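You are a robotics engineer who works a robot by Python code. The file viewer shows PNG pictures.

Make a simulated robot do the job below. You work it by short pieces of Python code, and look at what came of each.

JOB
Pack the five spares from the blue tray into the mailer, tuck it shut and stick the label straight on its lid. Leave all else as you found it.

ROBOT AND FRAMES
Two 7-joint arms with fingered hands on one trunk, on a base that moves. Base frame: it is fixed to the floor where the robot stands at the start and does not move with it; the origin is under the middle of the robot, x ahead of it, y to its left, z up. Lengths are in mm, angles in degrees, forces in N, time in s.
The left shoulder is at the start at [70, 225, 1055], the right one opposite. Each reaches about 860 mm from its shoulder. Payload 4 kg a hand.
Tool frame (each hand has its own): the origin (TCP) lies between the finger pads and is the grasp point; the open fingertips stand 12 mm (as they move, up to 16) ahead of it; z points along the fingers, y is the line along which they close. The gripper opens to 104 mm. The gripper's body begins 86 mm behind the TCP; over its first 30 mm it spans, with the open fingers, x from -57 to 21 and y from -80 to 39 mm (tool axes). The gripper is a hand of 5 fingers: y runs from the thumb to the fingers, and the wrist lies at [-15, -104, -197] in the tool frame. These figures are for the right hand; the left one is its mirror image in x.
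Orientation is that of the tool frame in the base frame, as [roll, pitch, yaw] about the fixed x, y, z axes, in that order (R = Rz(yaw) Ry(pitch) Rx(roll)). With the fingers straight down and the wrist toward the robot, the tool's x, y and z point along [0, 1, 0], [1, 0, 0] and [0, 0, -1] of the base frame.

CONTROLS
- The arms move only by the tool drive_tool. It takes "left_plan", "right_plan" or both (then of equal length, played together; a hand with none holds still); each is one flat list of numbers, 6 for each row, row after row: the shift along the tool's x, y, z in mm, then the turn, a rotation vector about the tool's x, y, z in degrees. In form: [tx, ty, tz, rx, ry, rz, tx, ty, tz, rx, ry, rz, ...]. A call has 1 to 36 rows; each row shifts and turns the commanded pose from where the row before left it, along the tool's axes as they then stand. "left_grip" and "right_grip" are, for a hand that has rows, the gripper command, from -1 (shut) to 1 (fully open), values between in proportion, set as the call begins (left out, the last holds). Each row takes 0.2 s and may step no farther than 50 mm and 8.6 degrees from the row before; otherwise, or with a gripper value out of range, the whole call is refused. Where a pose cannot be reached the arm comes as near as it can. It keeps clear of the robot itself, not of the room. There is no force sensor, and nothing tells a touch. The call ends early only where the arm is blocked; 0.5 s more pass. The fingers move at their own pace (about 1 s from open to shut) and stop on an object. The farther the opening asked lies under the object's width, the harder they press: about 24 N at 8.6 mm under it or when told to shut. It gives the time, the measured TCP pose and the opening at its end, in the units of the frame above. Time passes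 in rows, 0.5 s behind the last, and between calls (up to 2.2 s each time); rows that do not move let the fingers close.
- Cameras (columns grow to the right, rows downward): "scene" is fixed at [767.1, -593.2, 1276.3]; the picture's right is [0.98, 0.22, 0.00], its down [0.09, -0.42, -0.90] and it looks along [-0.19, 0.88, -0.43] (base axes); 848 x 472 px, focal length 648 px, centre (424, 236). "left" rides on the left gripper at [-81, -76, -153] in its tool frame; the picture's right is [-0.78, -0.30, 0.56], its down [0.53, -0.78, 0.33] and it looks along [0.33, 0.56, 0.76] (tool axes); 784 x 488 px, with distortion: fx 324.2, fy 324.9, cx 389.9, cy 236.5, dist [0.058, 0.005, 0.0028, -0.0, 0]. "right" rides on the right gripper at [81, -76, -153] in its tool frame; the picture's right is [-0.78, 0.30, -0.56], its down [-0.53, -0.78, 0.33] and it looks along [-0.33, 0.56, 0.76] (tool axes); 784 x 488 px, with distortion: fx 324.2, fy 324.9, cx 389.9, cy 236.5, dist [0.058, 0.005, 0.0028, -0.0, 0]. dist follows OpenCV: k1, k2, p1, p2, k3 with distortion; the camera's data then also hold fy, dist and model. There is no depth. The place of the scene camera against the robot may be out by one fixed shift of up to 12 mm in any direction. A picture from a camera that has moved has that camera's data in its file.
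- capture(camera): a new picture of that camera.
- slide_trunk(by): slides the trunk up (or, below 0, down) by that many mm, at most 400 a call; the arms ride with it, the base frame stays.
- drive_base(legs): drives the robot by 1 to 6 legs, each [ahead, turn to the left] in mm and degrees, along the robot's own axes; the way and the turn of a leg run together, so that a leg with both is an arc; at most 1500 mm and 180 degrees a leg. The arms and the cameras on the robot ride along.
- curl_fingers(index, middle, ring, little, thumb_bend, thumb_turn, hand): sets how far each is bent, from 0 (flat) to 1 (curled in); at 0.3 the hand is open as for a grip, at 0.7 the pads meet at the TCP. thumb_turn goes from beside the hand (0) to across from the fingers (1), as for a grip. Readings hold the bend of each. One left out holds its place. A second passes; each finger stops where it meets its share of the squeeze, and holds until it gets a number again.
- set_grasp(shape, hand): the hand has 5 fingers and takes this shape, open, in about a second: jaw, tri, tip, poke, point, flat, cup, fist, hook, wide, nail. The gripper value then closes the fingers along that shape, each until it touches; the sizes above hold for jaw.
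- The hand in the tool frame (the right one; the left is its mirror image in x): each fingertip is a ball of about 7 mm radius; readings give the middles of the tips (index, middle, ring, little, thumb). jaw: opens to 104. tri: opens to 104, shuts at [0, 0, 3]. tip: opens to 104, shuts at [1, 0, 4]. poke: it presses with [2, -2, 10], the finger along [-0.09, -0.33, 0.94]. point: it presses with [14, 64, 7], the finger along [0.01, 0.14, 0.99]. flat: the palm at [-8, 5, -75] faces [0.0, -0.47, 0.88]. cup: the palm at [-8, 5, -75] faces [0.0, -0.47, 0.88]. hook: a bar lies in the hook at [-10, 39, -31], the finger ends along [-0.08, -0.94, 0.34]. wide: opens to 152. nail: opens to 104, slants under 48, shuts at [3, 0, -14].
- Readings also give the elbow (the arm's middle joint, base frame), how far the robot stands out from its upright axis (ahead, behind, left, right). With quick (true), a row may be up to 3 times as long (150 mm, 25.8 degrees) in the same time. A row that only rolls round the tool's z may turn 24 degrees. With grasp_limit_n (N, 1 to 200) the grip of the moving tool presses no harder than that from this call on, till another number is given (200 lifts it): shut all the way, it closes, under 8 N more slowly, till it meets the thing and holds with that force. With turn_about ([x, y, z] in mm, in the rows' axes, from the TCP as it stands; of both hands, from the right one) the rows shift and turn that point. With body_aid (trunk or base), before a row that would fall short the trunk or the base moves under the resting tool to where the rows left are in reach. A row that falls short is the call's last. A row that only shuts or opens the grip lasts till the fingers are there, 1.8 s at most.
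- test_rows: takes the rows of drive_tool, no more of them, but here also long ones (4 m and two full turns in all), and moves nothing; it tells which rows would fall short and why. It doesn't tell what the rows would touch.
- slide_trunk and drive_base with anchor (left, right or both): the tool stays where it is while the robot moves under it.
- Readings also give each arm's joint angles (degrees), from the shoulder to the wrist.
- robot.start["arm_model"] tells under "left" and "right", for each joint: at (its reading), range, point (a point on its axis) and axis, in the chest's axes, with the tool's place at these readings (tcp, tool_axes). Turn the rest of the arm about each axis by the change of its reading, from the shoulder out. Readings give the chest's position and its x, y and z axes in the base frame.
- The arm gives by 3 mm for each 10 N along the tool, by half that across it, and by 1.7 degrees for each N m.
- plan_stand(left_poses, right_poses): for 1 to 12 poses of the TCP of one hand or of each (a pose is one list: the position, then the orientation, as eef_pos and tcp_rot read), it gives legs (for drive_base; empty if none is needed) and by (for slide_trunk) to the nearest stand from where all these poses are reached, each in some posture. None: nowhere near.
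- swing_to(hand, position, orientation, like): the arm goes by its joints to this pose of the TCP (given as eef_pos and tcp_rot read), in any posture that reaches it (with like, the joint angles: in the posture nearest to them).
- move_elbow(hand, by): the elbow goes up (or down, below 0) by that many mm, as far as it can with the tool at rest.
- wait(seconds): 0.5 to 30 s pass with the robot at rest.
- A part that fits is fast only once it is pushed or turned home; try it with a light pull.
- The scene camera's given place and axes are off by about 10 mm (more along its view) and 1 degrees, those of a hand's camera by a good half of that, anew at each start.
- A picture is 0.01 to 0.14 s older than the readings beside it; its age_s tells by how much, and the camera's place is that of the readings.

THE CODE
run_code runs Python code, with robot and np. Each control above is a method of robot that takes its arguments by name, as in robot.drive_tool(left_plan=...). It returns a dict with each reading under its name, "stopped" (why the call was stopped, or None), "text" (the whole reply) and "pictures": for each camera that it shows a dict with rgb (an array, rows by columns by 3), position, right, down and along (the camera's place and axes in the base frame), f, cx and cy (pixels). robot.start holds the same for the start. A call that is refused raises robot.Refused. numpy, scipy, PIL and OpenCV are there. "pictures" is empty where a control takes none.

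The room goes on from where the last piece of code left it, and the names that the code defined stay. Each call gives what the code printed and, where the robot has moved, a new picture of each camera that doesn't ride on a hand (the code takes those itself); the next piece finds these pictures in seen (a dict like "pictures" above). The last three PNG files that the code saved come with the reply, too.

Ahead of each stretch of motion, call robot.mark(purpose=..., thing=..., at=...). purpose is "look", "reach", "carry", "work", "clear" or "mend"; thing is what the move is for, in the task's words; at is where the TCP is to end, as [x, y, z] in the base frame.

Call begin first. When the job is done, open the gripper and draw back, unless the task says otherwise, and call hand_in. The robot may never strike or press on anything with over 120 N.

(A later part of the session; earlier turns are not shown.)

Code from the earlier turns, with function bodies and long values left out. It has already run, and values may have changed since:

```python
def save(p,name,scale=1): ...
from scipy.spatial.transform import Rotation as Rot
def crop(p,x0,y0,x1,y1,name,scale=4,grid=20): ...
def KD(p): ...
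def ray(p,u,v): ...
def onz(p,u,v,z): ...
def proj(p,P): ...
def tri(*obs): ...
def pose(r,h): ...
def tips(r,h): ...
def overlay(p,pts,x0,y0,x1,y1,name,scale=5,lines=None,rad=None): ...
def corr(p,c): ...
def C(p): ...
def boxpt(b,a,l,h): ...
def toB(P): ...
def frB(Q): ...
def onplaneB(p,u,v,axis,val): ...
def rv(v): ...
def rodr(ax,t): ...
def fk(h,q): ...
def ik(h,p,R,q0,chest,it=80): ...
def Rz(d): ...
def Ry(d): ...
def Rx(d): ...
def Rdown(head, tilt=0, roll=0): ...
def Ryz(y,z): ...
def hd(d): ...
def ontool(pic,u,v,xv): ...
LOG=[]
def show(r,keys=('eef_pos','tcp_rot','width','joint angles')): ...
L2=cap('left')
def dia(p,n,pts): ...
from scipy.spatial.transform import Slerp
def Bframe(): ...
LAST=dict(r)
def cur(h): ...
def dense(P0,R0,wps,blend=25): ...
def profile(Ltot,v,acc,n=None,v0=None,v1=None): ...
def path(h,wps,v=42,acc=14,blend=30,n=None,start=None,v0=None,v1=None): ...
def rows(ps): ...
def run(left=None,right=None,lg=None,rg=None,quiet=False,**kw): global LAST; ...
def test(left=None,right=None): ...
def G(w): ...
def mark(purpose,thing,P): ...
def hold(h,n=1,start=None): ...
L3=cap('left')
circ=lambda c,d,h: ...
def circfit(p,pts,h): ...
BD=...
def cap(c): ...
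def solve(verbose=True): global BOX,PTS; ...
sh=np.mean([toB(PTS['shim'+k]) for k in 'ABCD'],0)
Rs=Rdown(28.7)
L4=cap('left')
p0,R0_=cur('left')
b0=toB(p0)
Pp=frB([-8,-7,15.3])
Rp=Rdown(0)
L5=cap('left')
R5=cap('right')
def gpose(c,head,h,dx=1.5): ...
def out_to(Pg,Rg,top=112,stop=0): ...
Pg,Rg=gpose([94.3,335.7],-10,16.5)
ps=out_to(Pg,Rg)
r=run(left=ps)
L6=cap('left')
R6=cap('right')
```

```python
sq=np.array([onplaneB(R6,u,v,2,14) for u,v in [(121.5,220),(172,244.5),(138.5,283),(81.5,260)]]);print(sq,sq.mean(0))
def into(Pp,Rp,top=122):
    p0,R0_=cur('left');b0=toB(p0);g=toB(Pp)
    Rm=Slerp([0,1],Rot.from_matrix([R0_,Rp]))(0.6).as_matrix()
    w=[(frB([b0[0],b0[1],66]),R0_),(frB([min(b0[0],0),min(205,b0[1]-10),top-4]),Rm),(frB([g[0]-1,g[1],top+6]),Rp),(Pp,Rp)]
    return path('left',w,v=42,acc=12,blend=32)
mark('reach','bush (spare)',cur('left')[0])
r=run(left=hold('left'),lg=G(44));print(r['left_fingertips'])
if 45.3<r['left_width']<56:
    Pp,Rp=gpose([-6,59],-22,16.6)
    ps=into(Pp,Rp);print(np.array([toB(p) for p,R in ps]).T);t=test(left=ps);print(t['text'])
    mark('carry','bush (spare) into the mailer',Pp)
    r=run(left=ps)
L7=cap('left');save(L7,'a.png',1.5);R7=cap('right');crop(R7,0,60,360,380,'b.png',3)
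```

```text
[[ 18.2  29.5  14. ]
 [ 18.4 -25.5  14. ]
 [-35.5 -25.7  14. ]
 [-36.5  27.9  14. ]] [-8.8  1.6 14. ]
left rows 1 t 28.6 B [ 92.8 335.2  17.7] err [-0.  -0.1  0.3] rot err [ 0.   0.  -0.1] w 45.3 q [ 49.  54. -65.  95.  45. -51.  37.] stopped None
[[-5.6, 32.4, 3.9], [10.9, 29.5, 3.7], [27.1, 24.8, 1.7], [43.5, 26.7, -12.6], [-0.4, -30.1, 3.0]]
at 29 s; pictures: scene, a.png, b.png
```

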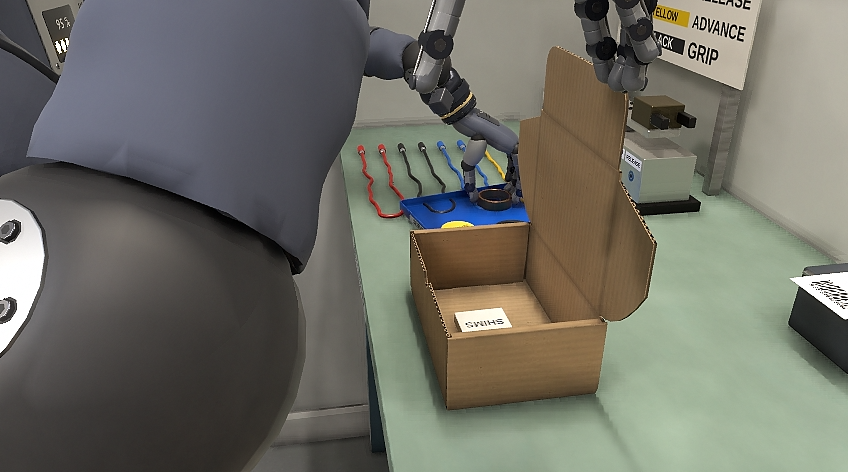

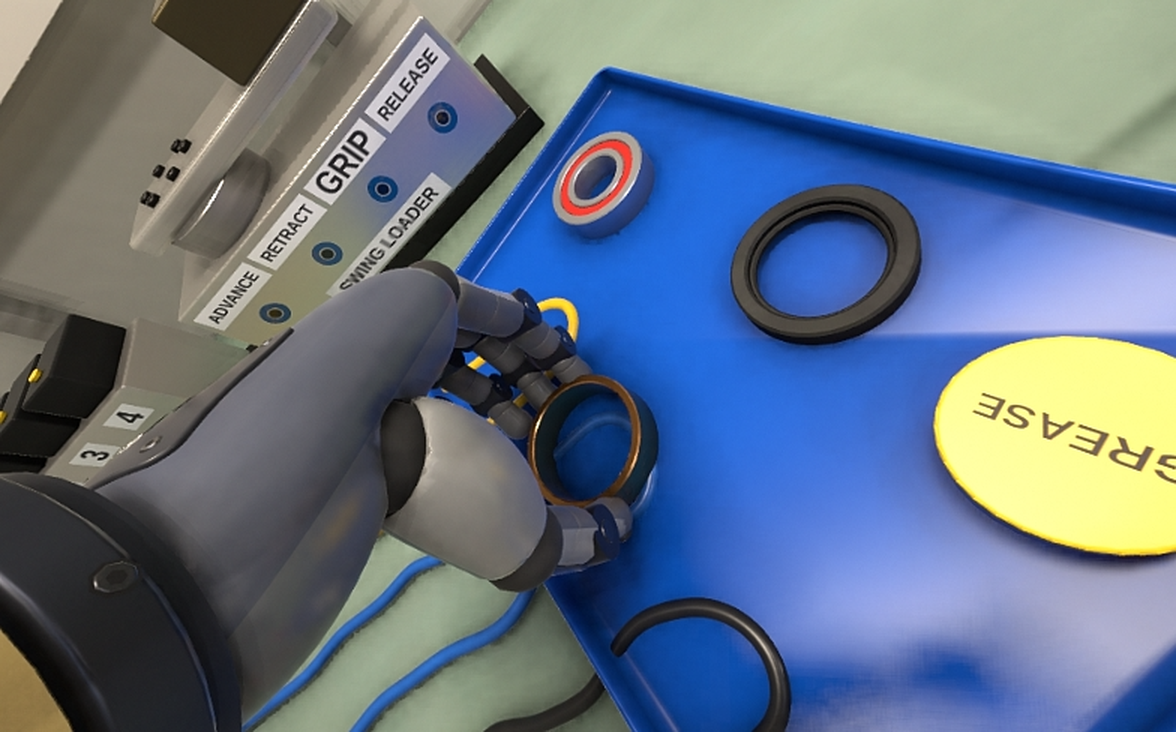

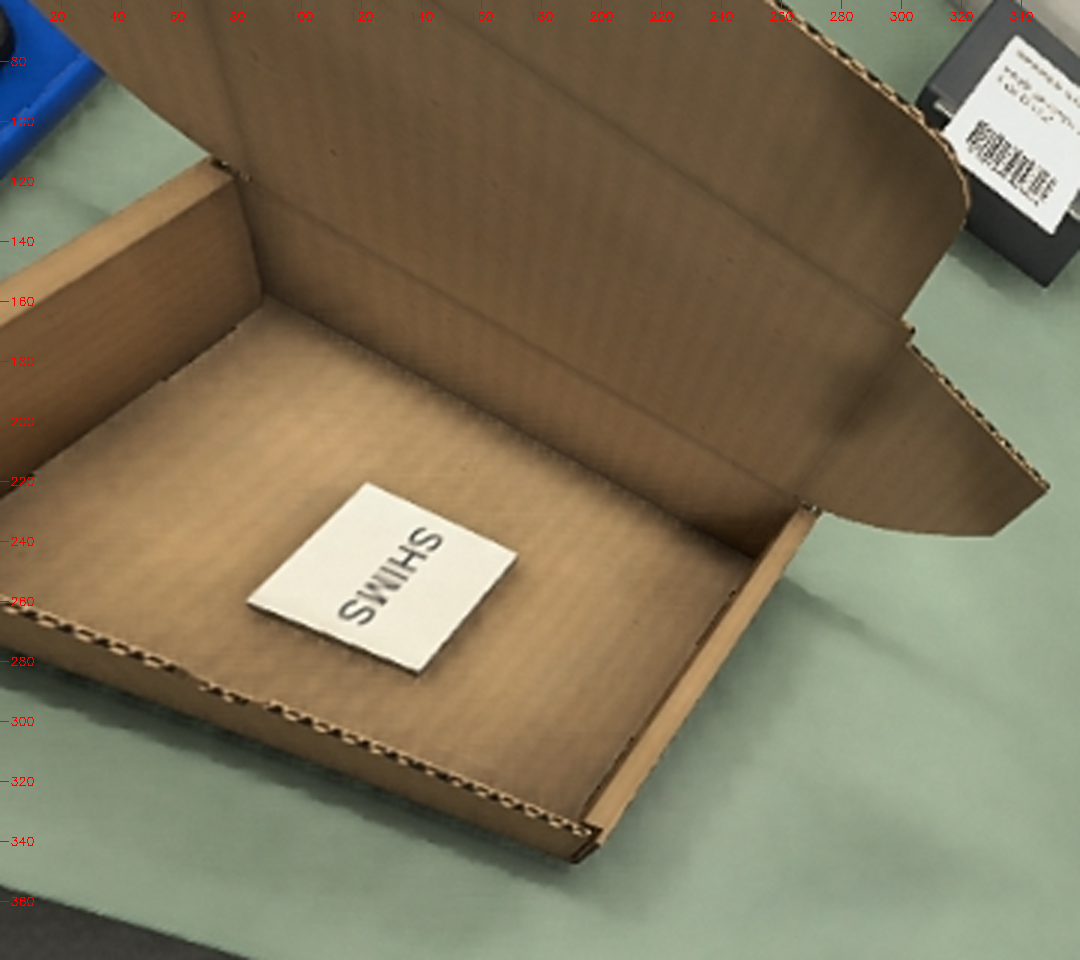

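```python
Pp,Rp=gpose([-6,59.5],-22,16.6)
ps=into(Pp,Rp);print(np.array([toB(p) for p,R in ps]).T);t=test(left=ps);print(t['text'])
mark('carry','bush (spare) into the mailer',Pp)
r=run(left=ps)
L7=cap('left');save(L7,'a.png',1.5);R7=cap('right');crop(R7,0,60,360,380,'b.png',3)
```

```text
[[ 92.8  92.8  92.4  85.3  64.   41.5  18.9   1.5  -2.3  -4.3  -6.2  -6.9  -6.5  -6.3  -6.1  -6.1]
 [335.2 335.2 334.6 324.7 294.8 263.2 231.5 197.6 157.6 116.9  77.1  58.5  57.9  57.9  57.9  57.9]
 [ 17.7  25.8  45.2  67.9  82.1  94.8 107.4 117.6 121.2 124.  125.7 104.8  65.7  37.6  21.3  16.6]]
every row is in reach
left fingertips at the last pose, as now bent (base frame): [[702.0, 47.0, 873.0], [700.0, 64.0, 873.0], [695.0, 80.0, 877.0], [697.0, 96.0, 890.0], [640.0, 52.0, 875.0]]
left rows 15 t 32.1 B [-6.2 57.1 17. ] err [-0.1 -0.8  0.4] rot err [-0.   0.1  0.1] w 45.8 q [ 51.  26. -77. 107.  24. -73.  58.] stopped None
at 32 s; pictures: scene, a.png, b.png
```

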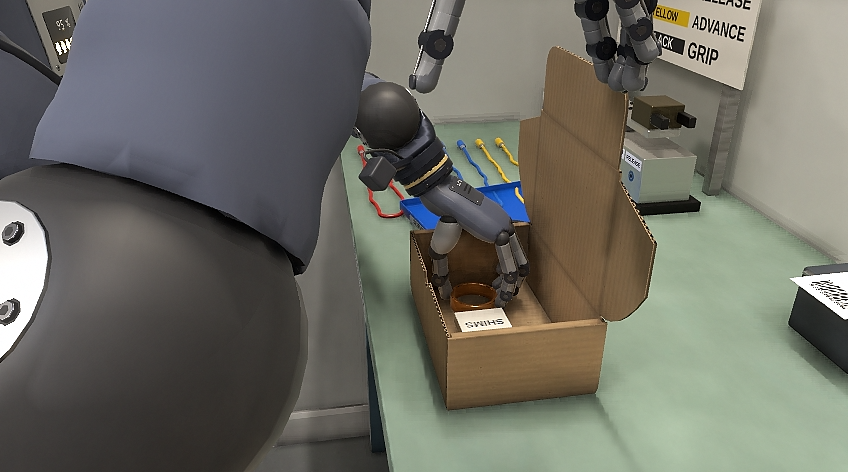

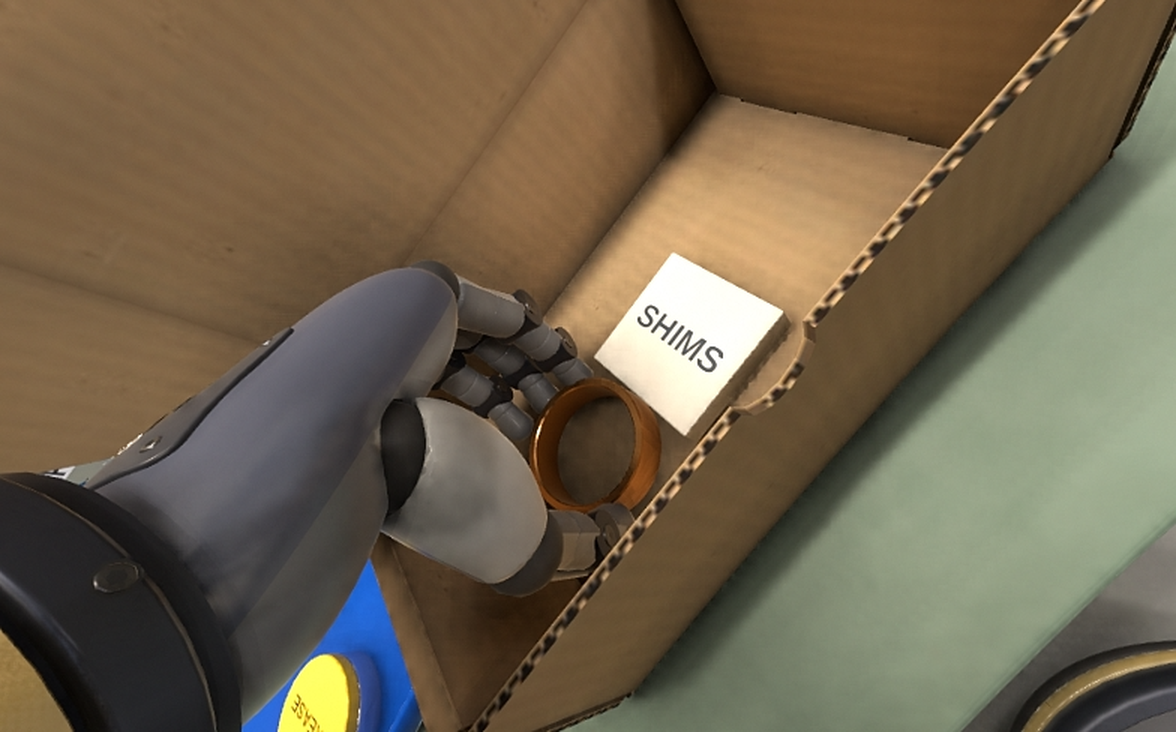

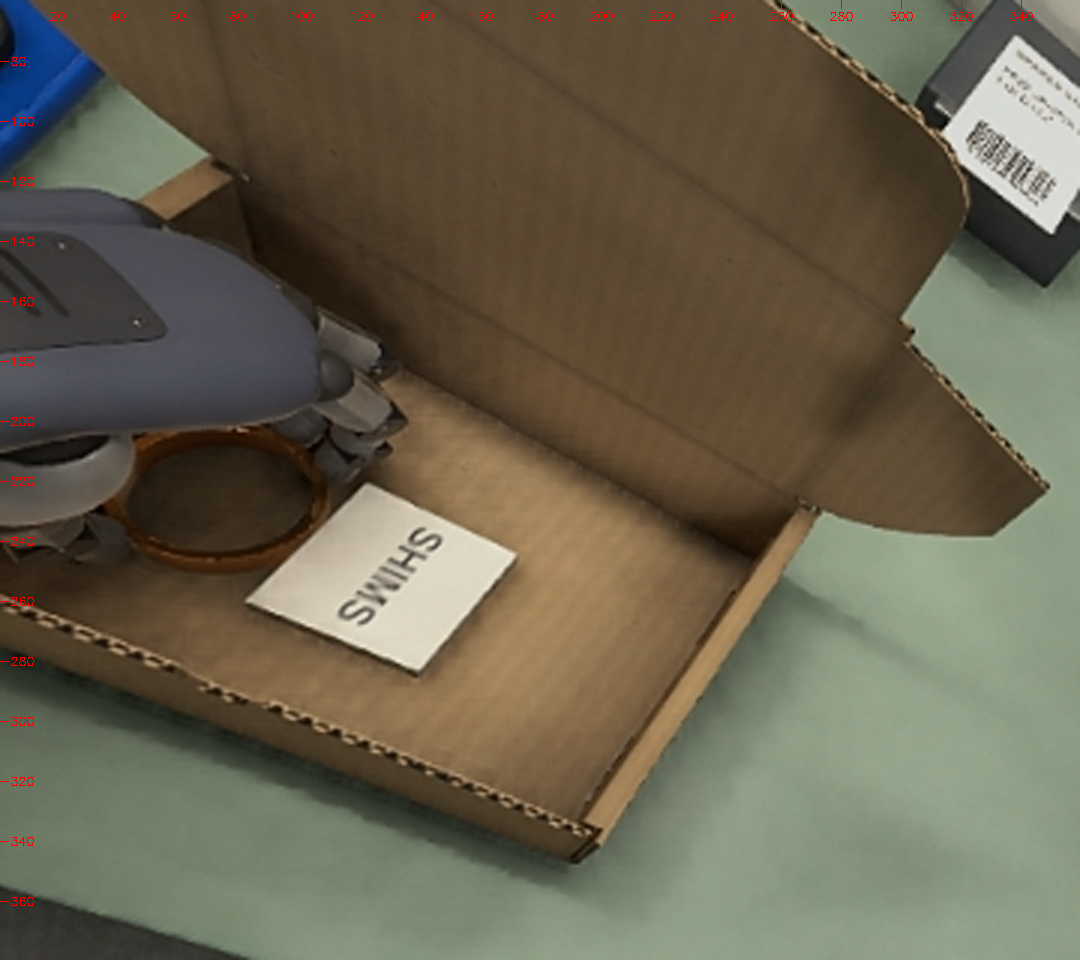

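```python
Lb=LOG[-4];print(Lb['cam'],toB(Lb['position']))
print('rim top',[onplaneB(Lb,u/1.5,v/1.5,2,13) for u,v in [(604,69),(530,165),(460,265),(700,92),(900,137)]])
print('floor edge',[onplaneB(Lb,u/1.5,v/1.5,2,4) for u,v in [(611,92),(545,180),(475,277)]])
print(circfit(Lb,[(u/1.5,v/1.5) for u,v in [(553,197),(612,131),(641,158),(583,224)]],17.5))
crop(Lb,340,30,640,250,'a.png',5)
for hdg in (-20,-35,-50,-60):
    Pg,Rg=gpose([205,264],hdg,17)
    print(hdg,toB(Pg+np.array([[-6,38,4],[11,38,4],[27,38,0],[43,39,-12],[0,-39,3]])@Rg.T)[:,:2].tolist())
```

```text
left [  3.2 268.4 170. ]
rim top [array([267.9, 222. ,  13. ]), array([258.4, 286.1,  13. ]), array([241.3, 354.6,  13. ]), array([196.1, 205.3,  13. ]), array([106.6, 185. ,  13. ])]
floor edge [array([262. , 226.6,   4. ]), array([251.1, 285.6,   4. ]), array([235.3, 353.7,   4. ])]
(array([202.6, 264.5,  17.5]), np.float64(51.62843354622017))
-20 [[238.613014825315, 243.78452982606743], [244.42735726185137, 259.7593043794279], [249.89967955506205, 274.79438631200236], [256.31169446905875, 289.48744810125123], [168.30880388475407, 275.75823658685937]]
-35 [[232.2355304324933, 235.77366686831726], [241.98632985046115, 249.69925162123013], [251.16355283207784, 262.80568432985405], [261.15992785798363, 275.33854060212684], [172.60228164034726, 284.8539647330818]]
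-50 [[224.0019896495395, 229.68638186727028], [237.02474518256216, 240.61377123194143], [249.28145627246582, 250.89837298692603], [262.18095497205604, 260.4169302987917], [179.10361036238993, 292.5285296455508]]
-60 [[217.7548094716167, 226.9080219542991], [232.4772413359522, 235.4080219542991], [246.33364779650321, 243.40802195429907], [260.6900542570542, 250.54199655051468], [184.45096189432334, 296.59197804570084]]
at 32 s; pictures: a.png
```

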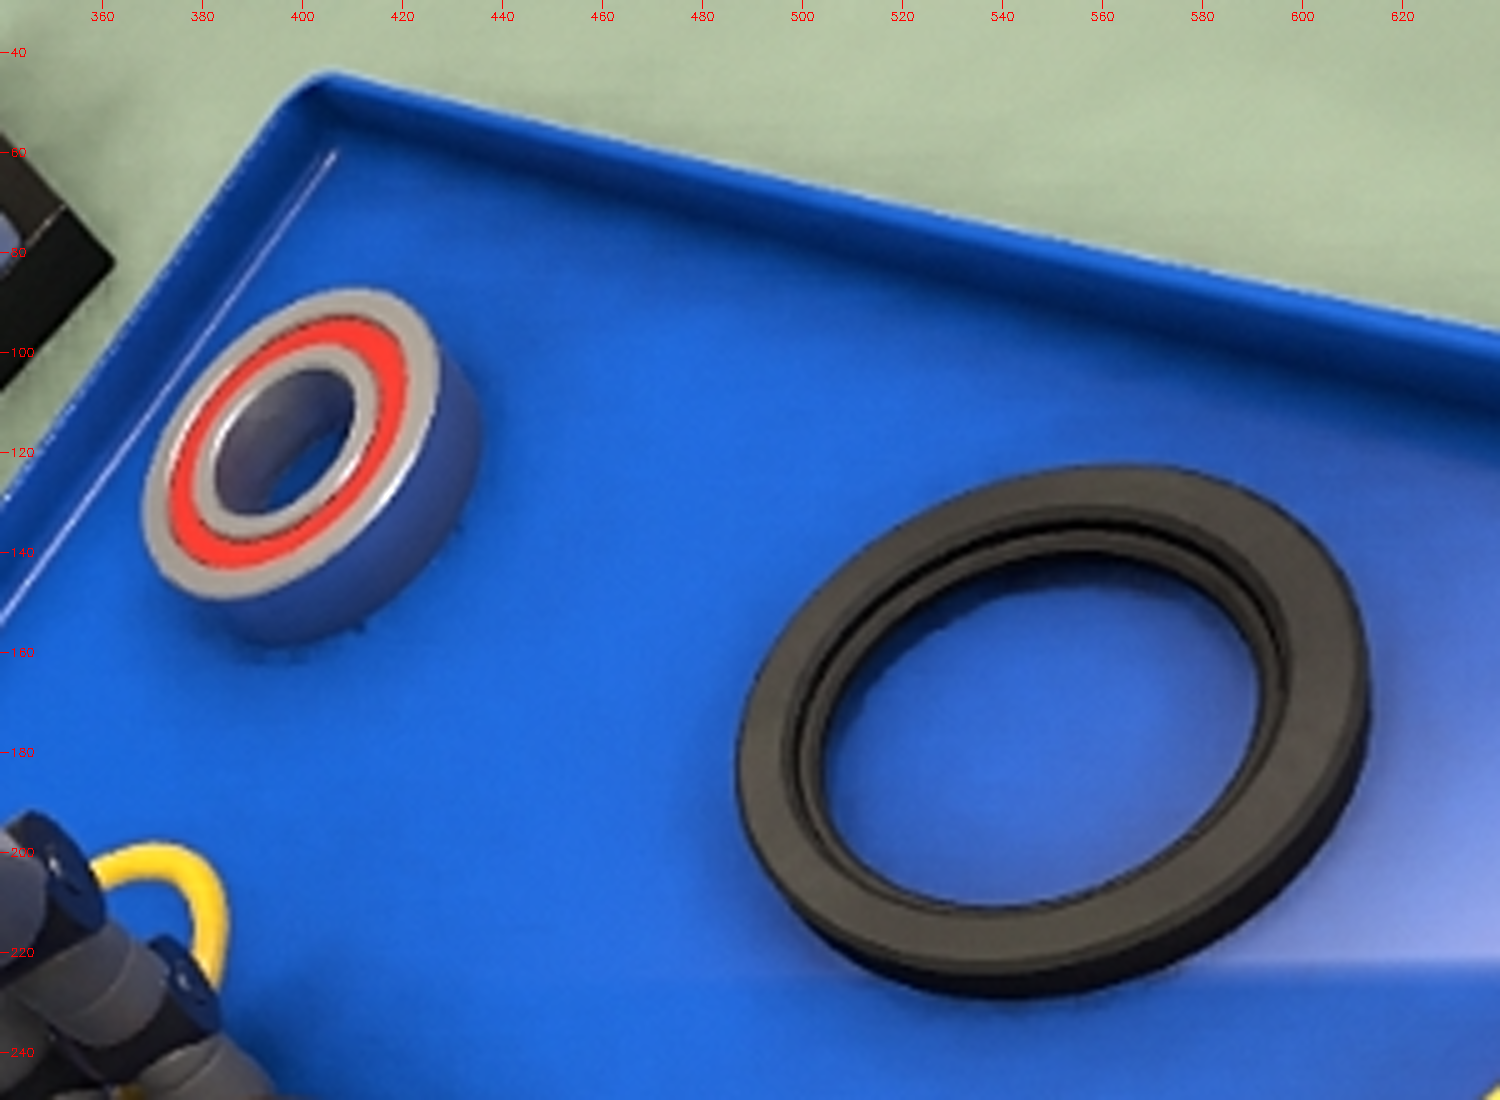

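```python
mark('clear','bush (spare)',cur('left')[0])
r=run(left=hold('left'),lg=G(64))
Pg,Rg=gpose([203.2,264.3],-45,17)
ps=out_to(Pg,Rg);print(np.array([toB(p) for p,R in ps]).T);print(test(left=ps)['text'])
mark('reach','bearing (spare)',Pg)
r=run(left=ps)
L8=cap('left');overlay(C(L8),tips(LAST,'left'),280,120,620,440,'a.png',3,lines=[circ([203.2,264.3],52,17.5)],rad=7);R8=cap('right');crop(R8,0,60,360,380,'b.png',3)
```

```text
left rows 1 t 33.3 B [-6.3 57.4 17. ] err [-0.1  0.3  0. ] rot err [0. 0. 0.] w 63.4 q [ 51.  26. -77. 107.  24. -73.  58.] stopped None
[[ -6.3  -6.3  -6.3  -6.3  -5.9  -3.4  -0.3   3.1  19.1  56.5  95.5 134.5 173.3 199.4 202.4 202.5 202.5]
 [ 57.4  57.4  57.4  57.4  61.9  94.6 135.8 176.8 207.3 220.1 231.5 243.  254.3 262.  262.9 262.9 262.9]
 [ 17.   24.9  44.1  74.5 111.1 117.9 115.8 113.5 109.2 101.6  93.7  85.8  77.7  61.8  37.3  21.5  17. ]]
every row is in reach
left fingertips at the last pose, as now bent (base frame): [[816.0, 303.0, 873.0], [821.0, 319.0, 873.0], [829.0, 333.0, 876.0], [836.0, 348.0, 889.0], [745.0, 338.0, 874.0]]
left rows 16 t 37.4 B [200.3 264.3  15.3] err [-2.2  1.4 -1.7] rot err [ 0.3 -0.2 -0.2] w 63.4 q [ 62.  29. -63.  50.  84. -52. -35.] stopped None
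at 37 s; pictures: scene, a.png, b.png
```

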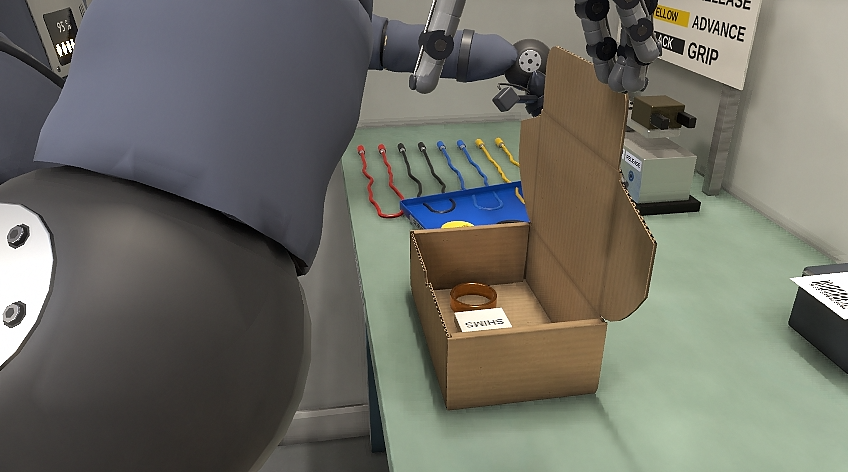

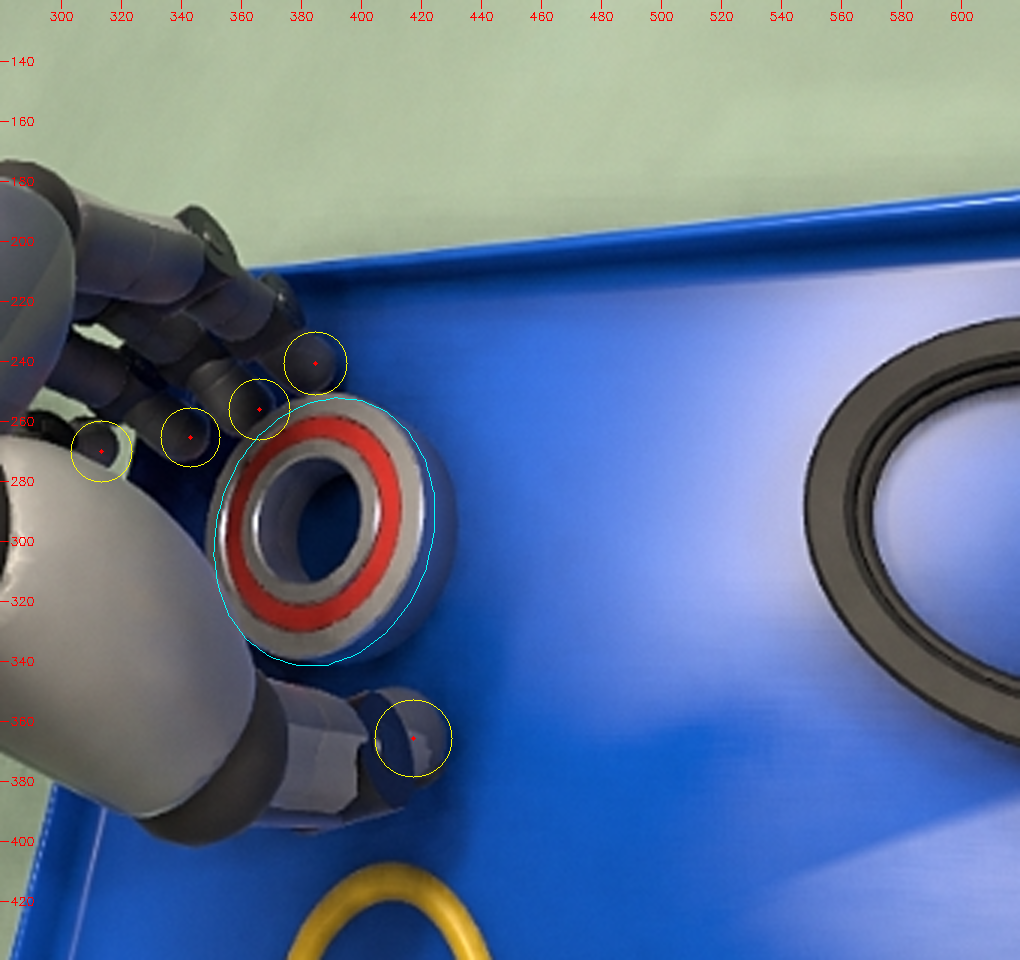

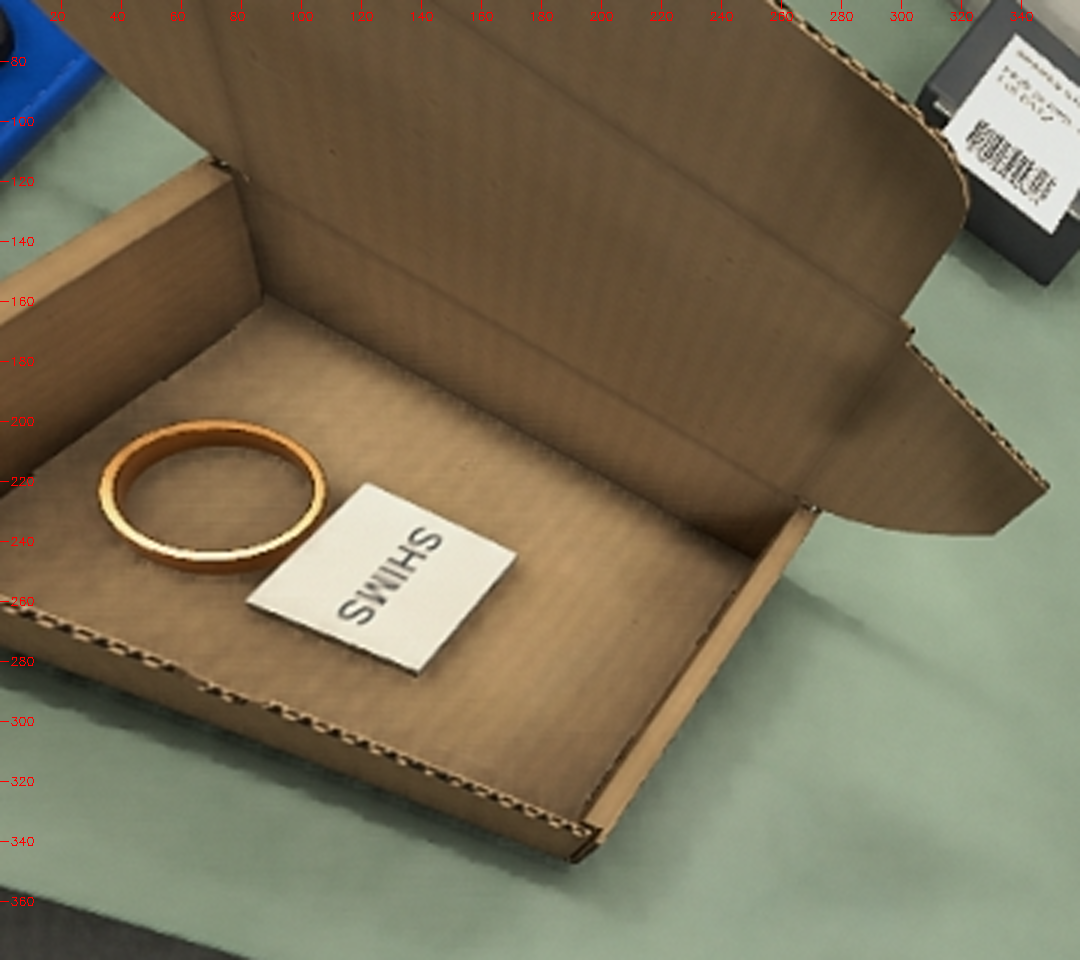

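```python
mark('reach','bearing (spare)',cur('left')[0])
r=run(left=hold('left'),lg=G(40));print(r['left_fingertips'])
ft=np.array(r['left_fingertips'])
if ft[0,1]-ft[4,1]>56.5:
    Pp,Rp=gpose([-6,-56],-15,15.3,dx=2.5)
    ps=into(Pp,Rp,top=118);print(np.array([toB(p) for p,R in ps]).T);t=test(left=ps);print(t['text'])
    mark('carry','bearing (spare) into the mailer',Pp)
    r=run(left=ps)
L9=cap('left');save(L9,'a.png',1.5);R9=cap('right');crop(R9,0,60,360,380,'b.png',3)
```

```text
left rows 1 t 38.5 B [200.4 264.1  14.8] err [ 0.1 -0.1 -0.5] rot err [0. 0. 0.] w 44.7 q [ 62.  29. -63.  50.  84. -52. -35.] stopped None
[[-7.0, 30.5, 4.0], [10.6, 31.0, 3.1], [26.4, 25.8, -0.4], [42.6, 27.6, -12.6], [0.3, -27.8, 2.3]]
[[200.4 200.4 199.9 189.8 154.5 116.3  78.2  40.    6.8  -1.   -2.2  -3.3  -4.4  -5.5  -6.6  -7.   -6.6  -6.4  -6.2  -6.2]
 [264.1 264.1 264.  261.  250.6 239.3 228.1 216.8 201.6 166.1 125.4  84.6  43.8   3.  -37.1 -57.7 -58.5 -58.5 -58.5 -58.5]
 [ 14.8  22.9  42.4  65.5  77.   86.1  95.3 104.4 112.5 115.5 117.  118.6 120.1 121.7 122.5 103.1  64.3  36.3  20.   15.3]]
every row is in reach
left fingertips at the last pose, as now bent (base frame): [[749.0, -56.0, 873.0], [746.0, -40.0, 873.0], [739.0, -24.0, 877.0], [739.0, -8.0, 889.0], [689.0, -59.0, 874.0]]
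left rows 19 t 42.7 B [ -6.5 -57.8  14.8] err [-0.3  0.7 -0.5] rot err [-0.2 -0.1  0.3] w 43.2 q [ 55.   5. -83.  92.  21. -80.  70.] stopped None
at 43 s; pictures: scene, a.png, b.png
```

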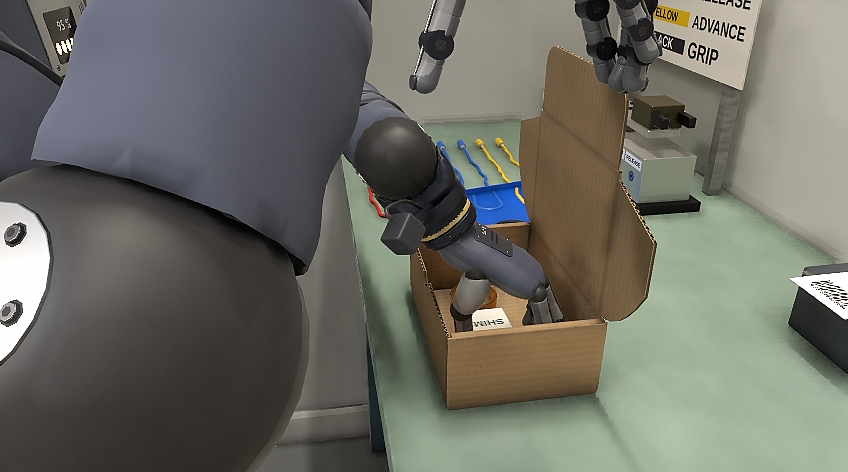

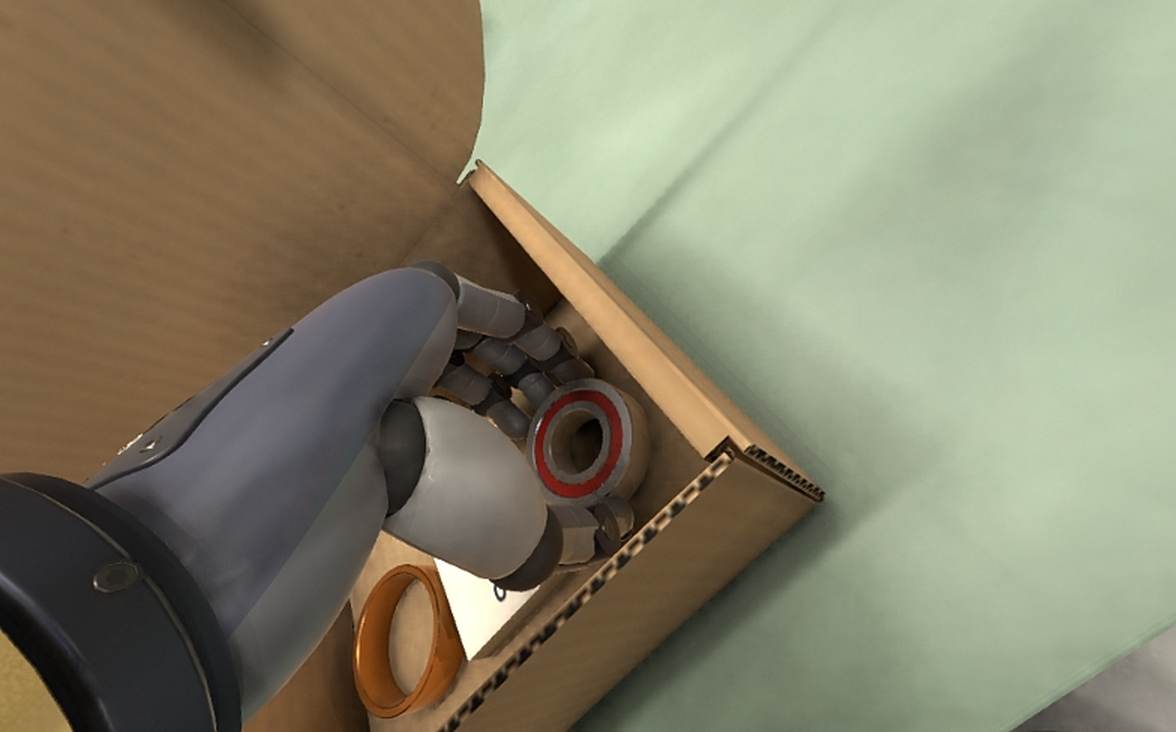

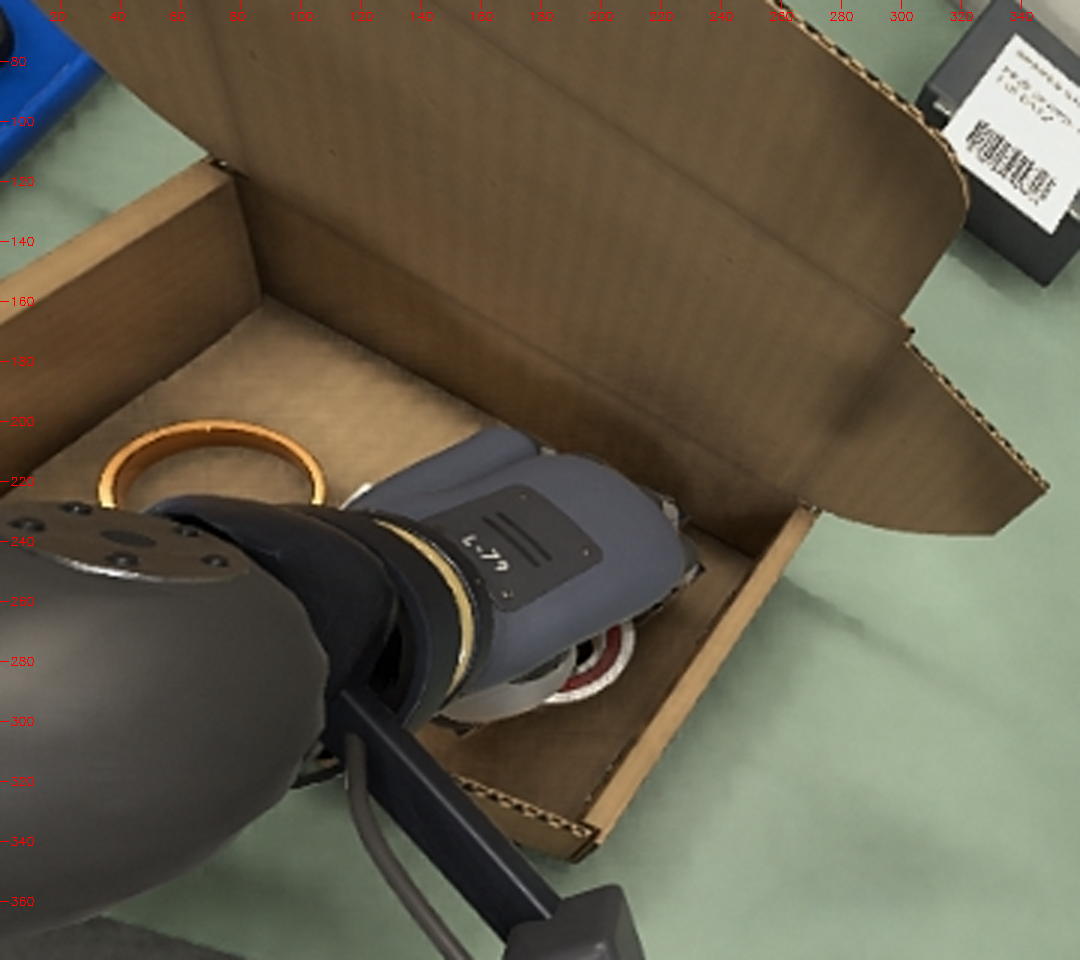

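```python
sb=[(487,182),(500,153),(530,129.5),(563,122.3),(596,133),(612,162),(601,197),(575,217),(540,224.3),(505,214)]
for h in (7,9,11,13): print(h,circfit(Lb,sb,h),circfit(L3,BD['seal'][id(L3)],h),circfit(L2,BD['seal'][id(L2)],h))
c,d=circfit(Lb,sb,11)
print([[round(2*np.linalg.norm((onplaneB(Lb,u,v,2,h)-c)[:2]),1) for u,v in [(540,229.3),(570,225),(600,204.5)]] for h in (0,2,4,6)])
gb=[(934/1.5,420/1.5),(1062/1.5,336/1.5),(1130/1.5,556/1.5),(980/1.5,510/1.5),(970/1.5,358/1.5)]
for h in (15,18,21): print(h,circfit(Lb,gb,h),circfit(L3,BD['grease'][id(L3)],h),circfit(L2,BD['grease'][id(L2)],h))
crop(L8,500,150,784,420,'a.png',4)
```

```text
7 (array([ 94.9, 228.3,   7. ]), np.float64(59.12656412897807)) (array([ 95.7, 230. ,   7. ]), np.float64(58.398153830668285)) (array([ 96.3, 231. ,   7. ]), np.float64(58.82293478451061))
9 (array([ 93.8, 228.8,   9. ]), np.float64(58.41603898717649)) (array([ 94.7, 229.8,   9. ]), np.float64(57.85529367556968)) (array([ 95.7, 230.7,   9. ]), np.float64(58.585475916680615))
11 (array([ 92.7, 229.3,  11. ]), np.float64(57.70551384537497)) (array([ 93.6, 229.6,  11. ]), np.float64(57.312433520472425)) (array([ 95.1, 230.5,  11. ]), np.float64(58.34801704885266))
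13 (array([ 91.5, 229.8,  13. ]), np.float64(56.99498870357504)) (array([ 92.5, 229.3,  13. ]), np.float64(56.76957336537219)) (array([ 94.5, 230.2,  13. ]), np.float64(58.11055818102251))
[[np.float64(54.6), np.float64(55.3), np.float64(55.4)], [np.float64(56.0), np.float64(56.9), np.float64(56.7)], [np.float64(57.5), np.float64(58.6), np.float64(57.9)], [np.float64(59.0), np.float64(60.3), np.float64(59.2)]]
15 (array([ 12.8, 227.5,  15. ]), np.float64(49.75403903248703)) (array([ 13.2, 228.4,  15. ]), np.float64(49.08093682381999)) (array([ 14.9, 229.3,  15. ]), np.float64(49.55044025086681))
18 (array([ 12.6, 228.2,  18. ]), np.float64(48.81190971113915)) (array([ 12.8, 228.1,  18. ]), np.float64(48.37013362756378)) (array([ 14.5, 229. ,  18. ]), np.float64(49.24547494966325))
21 (array([ 12.3, 229. ,  21. ]), np.float64(47.86978038978899)) (array([ 12.3, 227.8,  21. ]), np.float64(47.65933043130581)) (array([ 14. , 228.6,  21. ]), np.float64(48.94050964845808))
at 43 s; pictures: a.png
```

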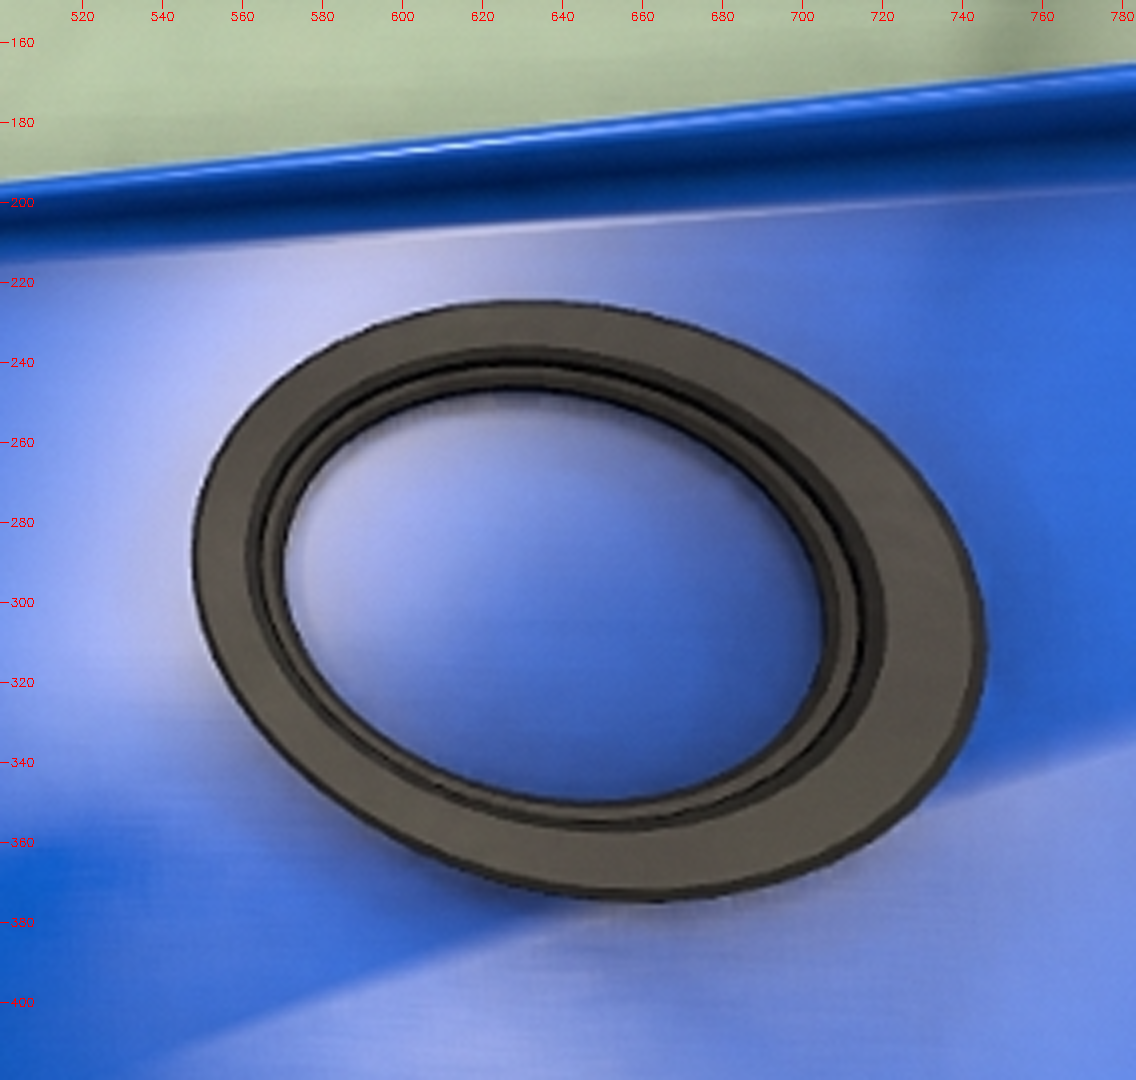

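```python
def out_to(Pg,Rg,top=112,via=(0,228)):
    p0,R0_=cur('left');b0=toB(p0);g=toB(Pg)
    Rm=Slerp([0,1],Rot.from_matrix([R0_,Rg]))(0.7).as_matrix()
    w=[(frB([b0[0],b0[1],top+8]),R0_)]+([(frB([via[0],via[1],top]),Rm),(frB([g[0],g[1],60]),Rg)] if via else [(frB([g[0]-8,g[1],top]),Rg)])+[(Pg,Rg)]
    return path('left',w,v=44,acc=12,blend=32)
def into(Pp,Rp,top=122,via=(-2,230)):
    p0,R0_=cur('left');b0=toB(p0);g=toB(Pp)
    Rm=Slerp([0,1],Rot.from_matrix([R0_,Rp]))(0.6).as_matrix()
    w=([(frB([b0[0],b0[1],58]),R0_),(frB([via[0],via[1],top-8]),Rm)] if via else [(frB([b0[0]-8,b0[1],top-4]),R0_)])+[(frB([g[0]-1,g[1],top+6]),Rp),(Pp,Rp)]
    return path('left',w,v=42,acc=12,blend=32)
mark('clear','bearing (spare)',cur('left')[0])
r=run(left=hold('left'),lg=G(68))
Pg,Rg=gpose([94.2,229.3],-12,13.3)
ps=out_to(Pg,Rg);print(np.array([toB(p) for p,R in ps]).T);print(test(left=ps)['text'])
mark('reach','seal (spare)',Pg)
r=run(left=ps);print(r['left_fingertips'])
L10=cap('left');overlay(C(L10),tips(LAST,'left'),280,120,620,440,'a.png',3,lines=[circ([94,229.3],58,10)],rad=7);R10=cap('right');crop(R10,0,60,360,380,'b.png',3)
```

```text
left rows 1 t 43.9 B [ -6.9 -57.6  15.6] err [-0.5  0.2  0.8] rot err [0. 0. 0.] w 67.9 q [ 55.   5. -83.  92.  21. -80.  70.] stopped None
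[[ -6.9  -6.9  -6.9  -6.9  -6.8  -5.9  -4.8  -3.7  -2.7  -1.6  -0.1  18.3  55.9  87.2  94.   94.4  94.4]
 [-57.6 -57.6 -57.6 -57.6 -51.2 -13.9  29.8  73.5 117.1 160.8 204.  227.2 227.8 227.7 227.7 227.7 227.7]
 [ 15.6  23.9  44.2  76.3 113.5 118.8 117.6 116.3 115.1 113.9 112.4 101.9  81.2  59.1  34.6  18.1  13.3]]
every row is in reach
left fingertips at the last pose, as now bent (base frame): [[739.0, 250.0, 872.0], [735.0, 266.0, 872.0], [732.0, 282.0, 876.0], [732.0, 298.0, 889.0], [656.0, 238.0, 873.0]]
left rows 16 t 47.6 B [ 93.9 228.2  15.7] err [-0.4  0.5  2.4] rot err [-0.1  0.  -0.5] w 68.8 q [ 53.  42. -70.  96.  36. -58.  47.] stopped None
[[-6.1, 41.6, 3.3], [10.9, 40.8, 3.2], [27.4, 40.9, 0.5], [42.9, 44.1, -13.0], [-0.2, -42.5, 3.3]]
at 48 s; pictures: scene, a.png, b.png
```

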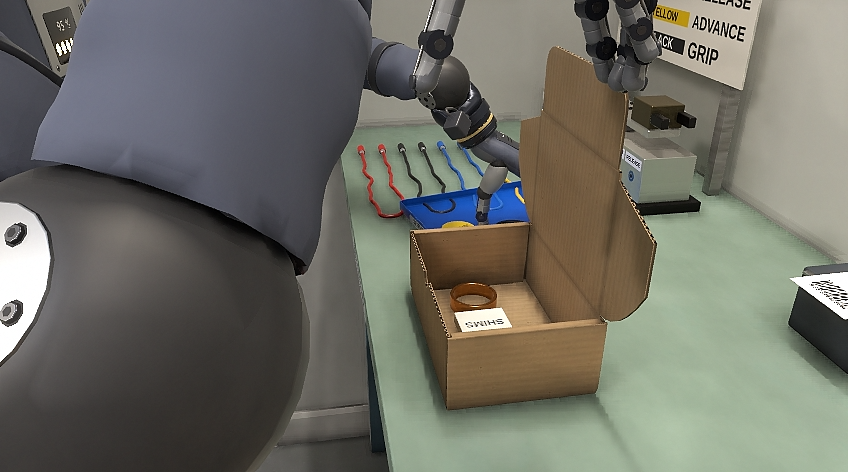

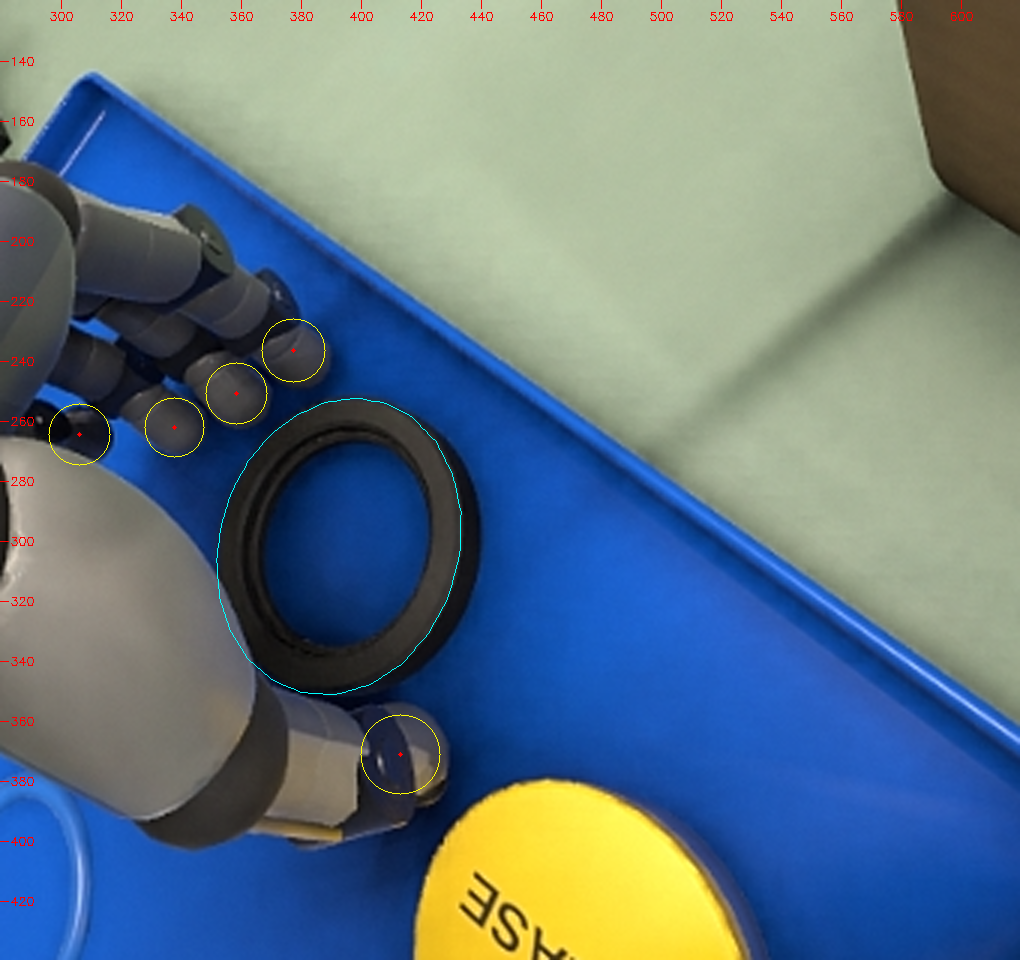

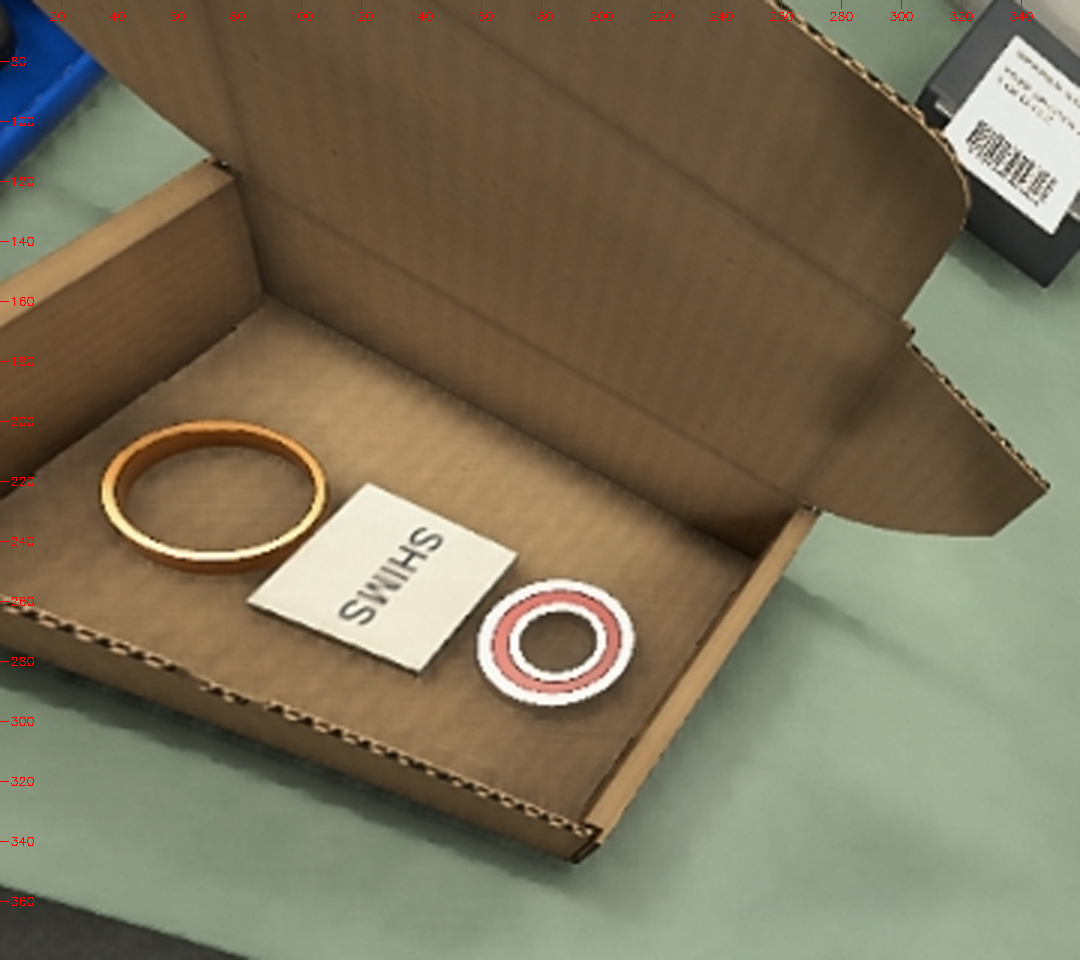

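```python
mark('reach','seal (spare)',cur('left')[0])
r=run(left=hold('left'),lg=G(47),grasp_limit_n=12);print(r['left_fingertips'])
L11=cap('left');overlay(C(L11),tips(LAST,'left'),280,180,520,420,'a.png',4,lines=[circ([94,229.3],58,10)],rad=7)
print(circfit(R10,[(159,272),(186,252.5),(211,272),(183,295)],18))
```

```text
left rows 1 t 48.7 B [ 93.7 228.   15.7] err [-0.2 -0.2  0. ] rot err [ 0.1 -0.   0.1] w 50.5 q [ 53.  42. -70.  96.  36. -59.  47.] stopped None
[[-5.4, 33.9, 4.5], [11.2, 33.6, 3.9], [26.7, 28.1, -0.3], [42.4, 29.4, -11.8], [0.3, -32.3, 3.0]]
(array([ -5.8, -57.5,  18. ]), np.float64(51.85370275536135))
at 49 s; pictures: scene, a.png
```

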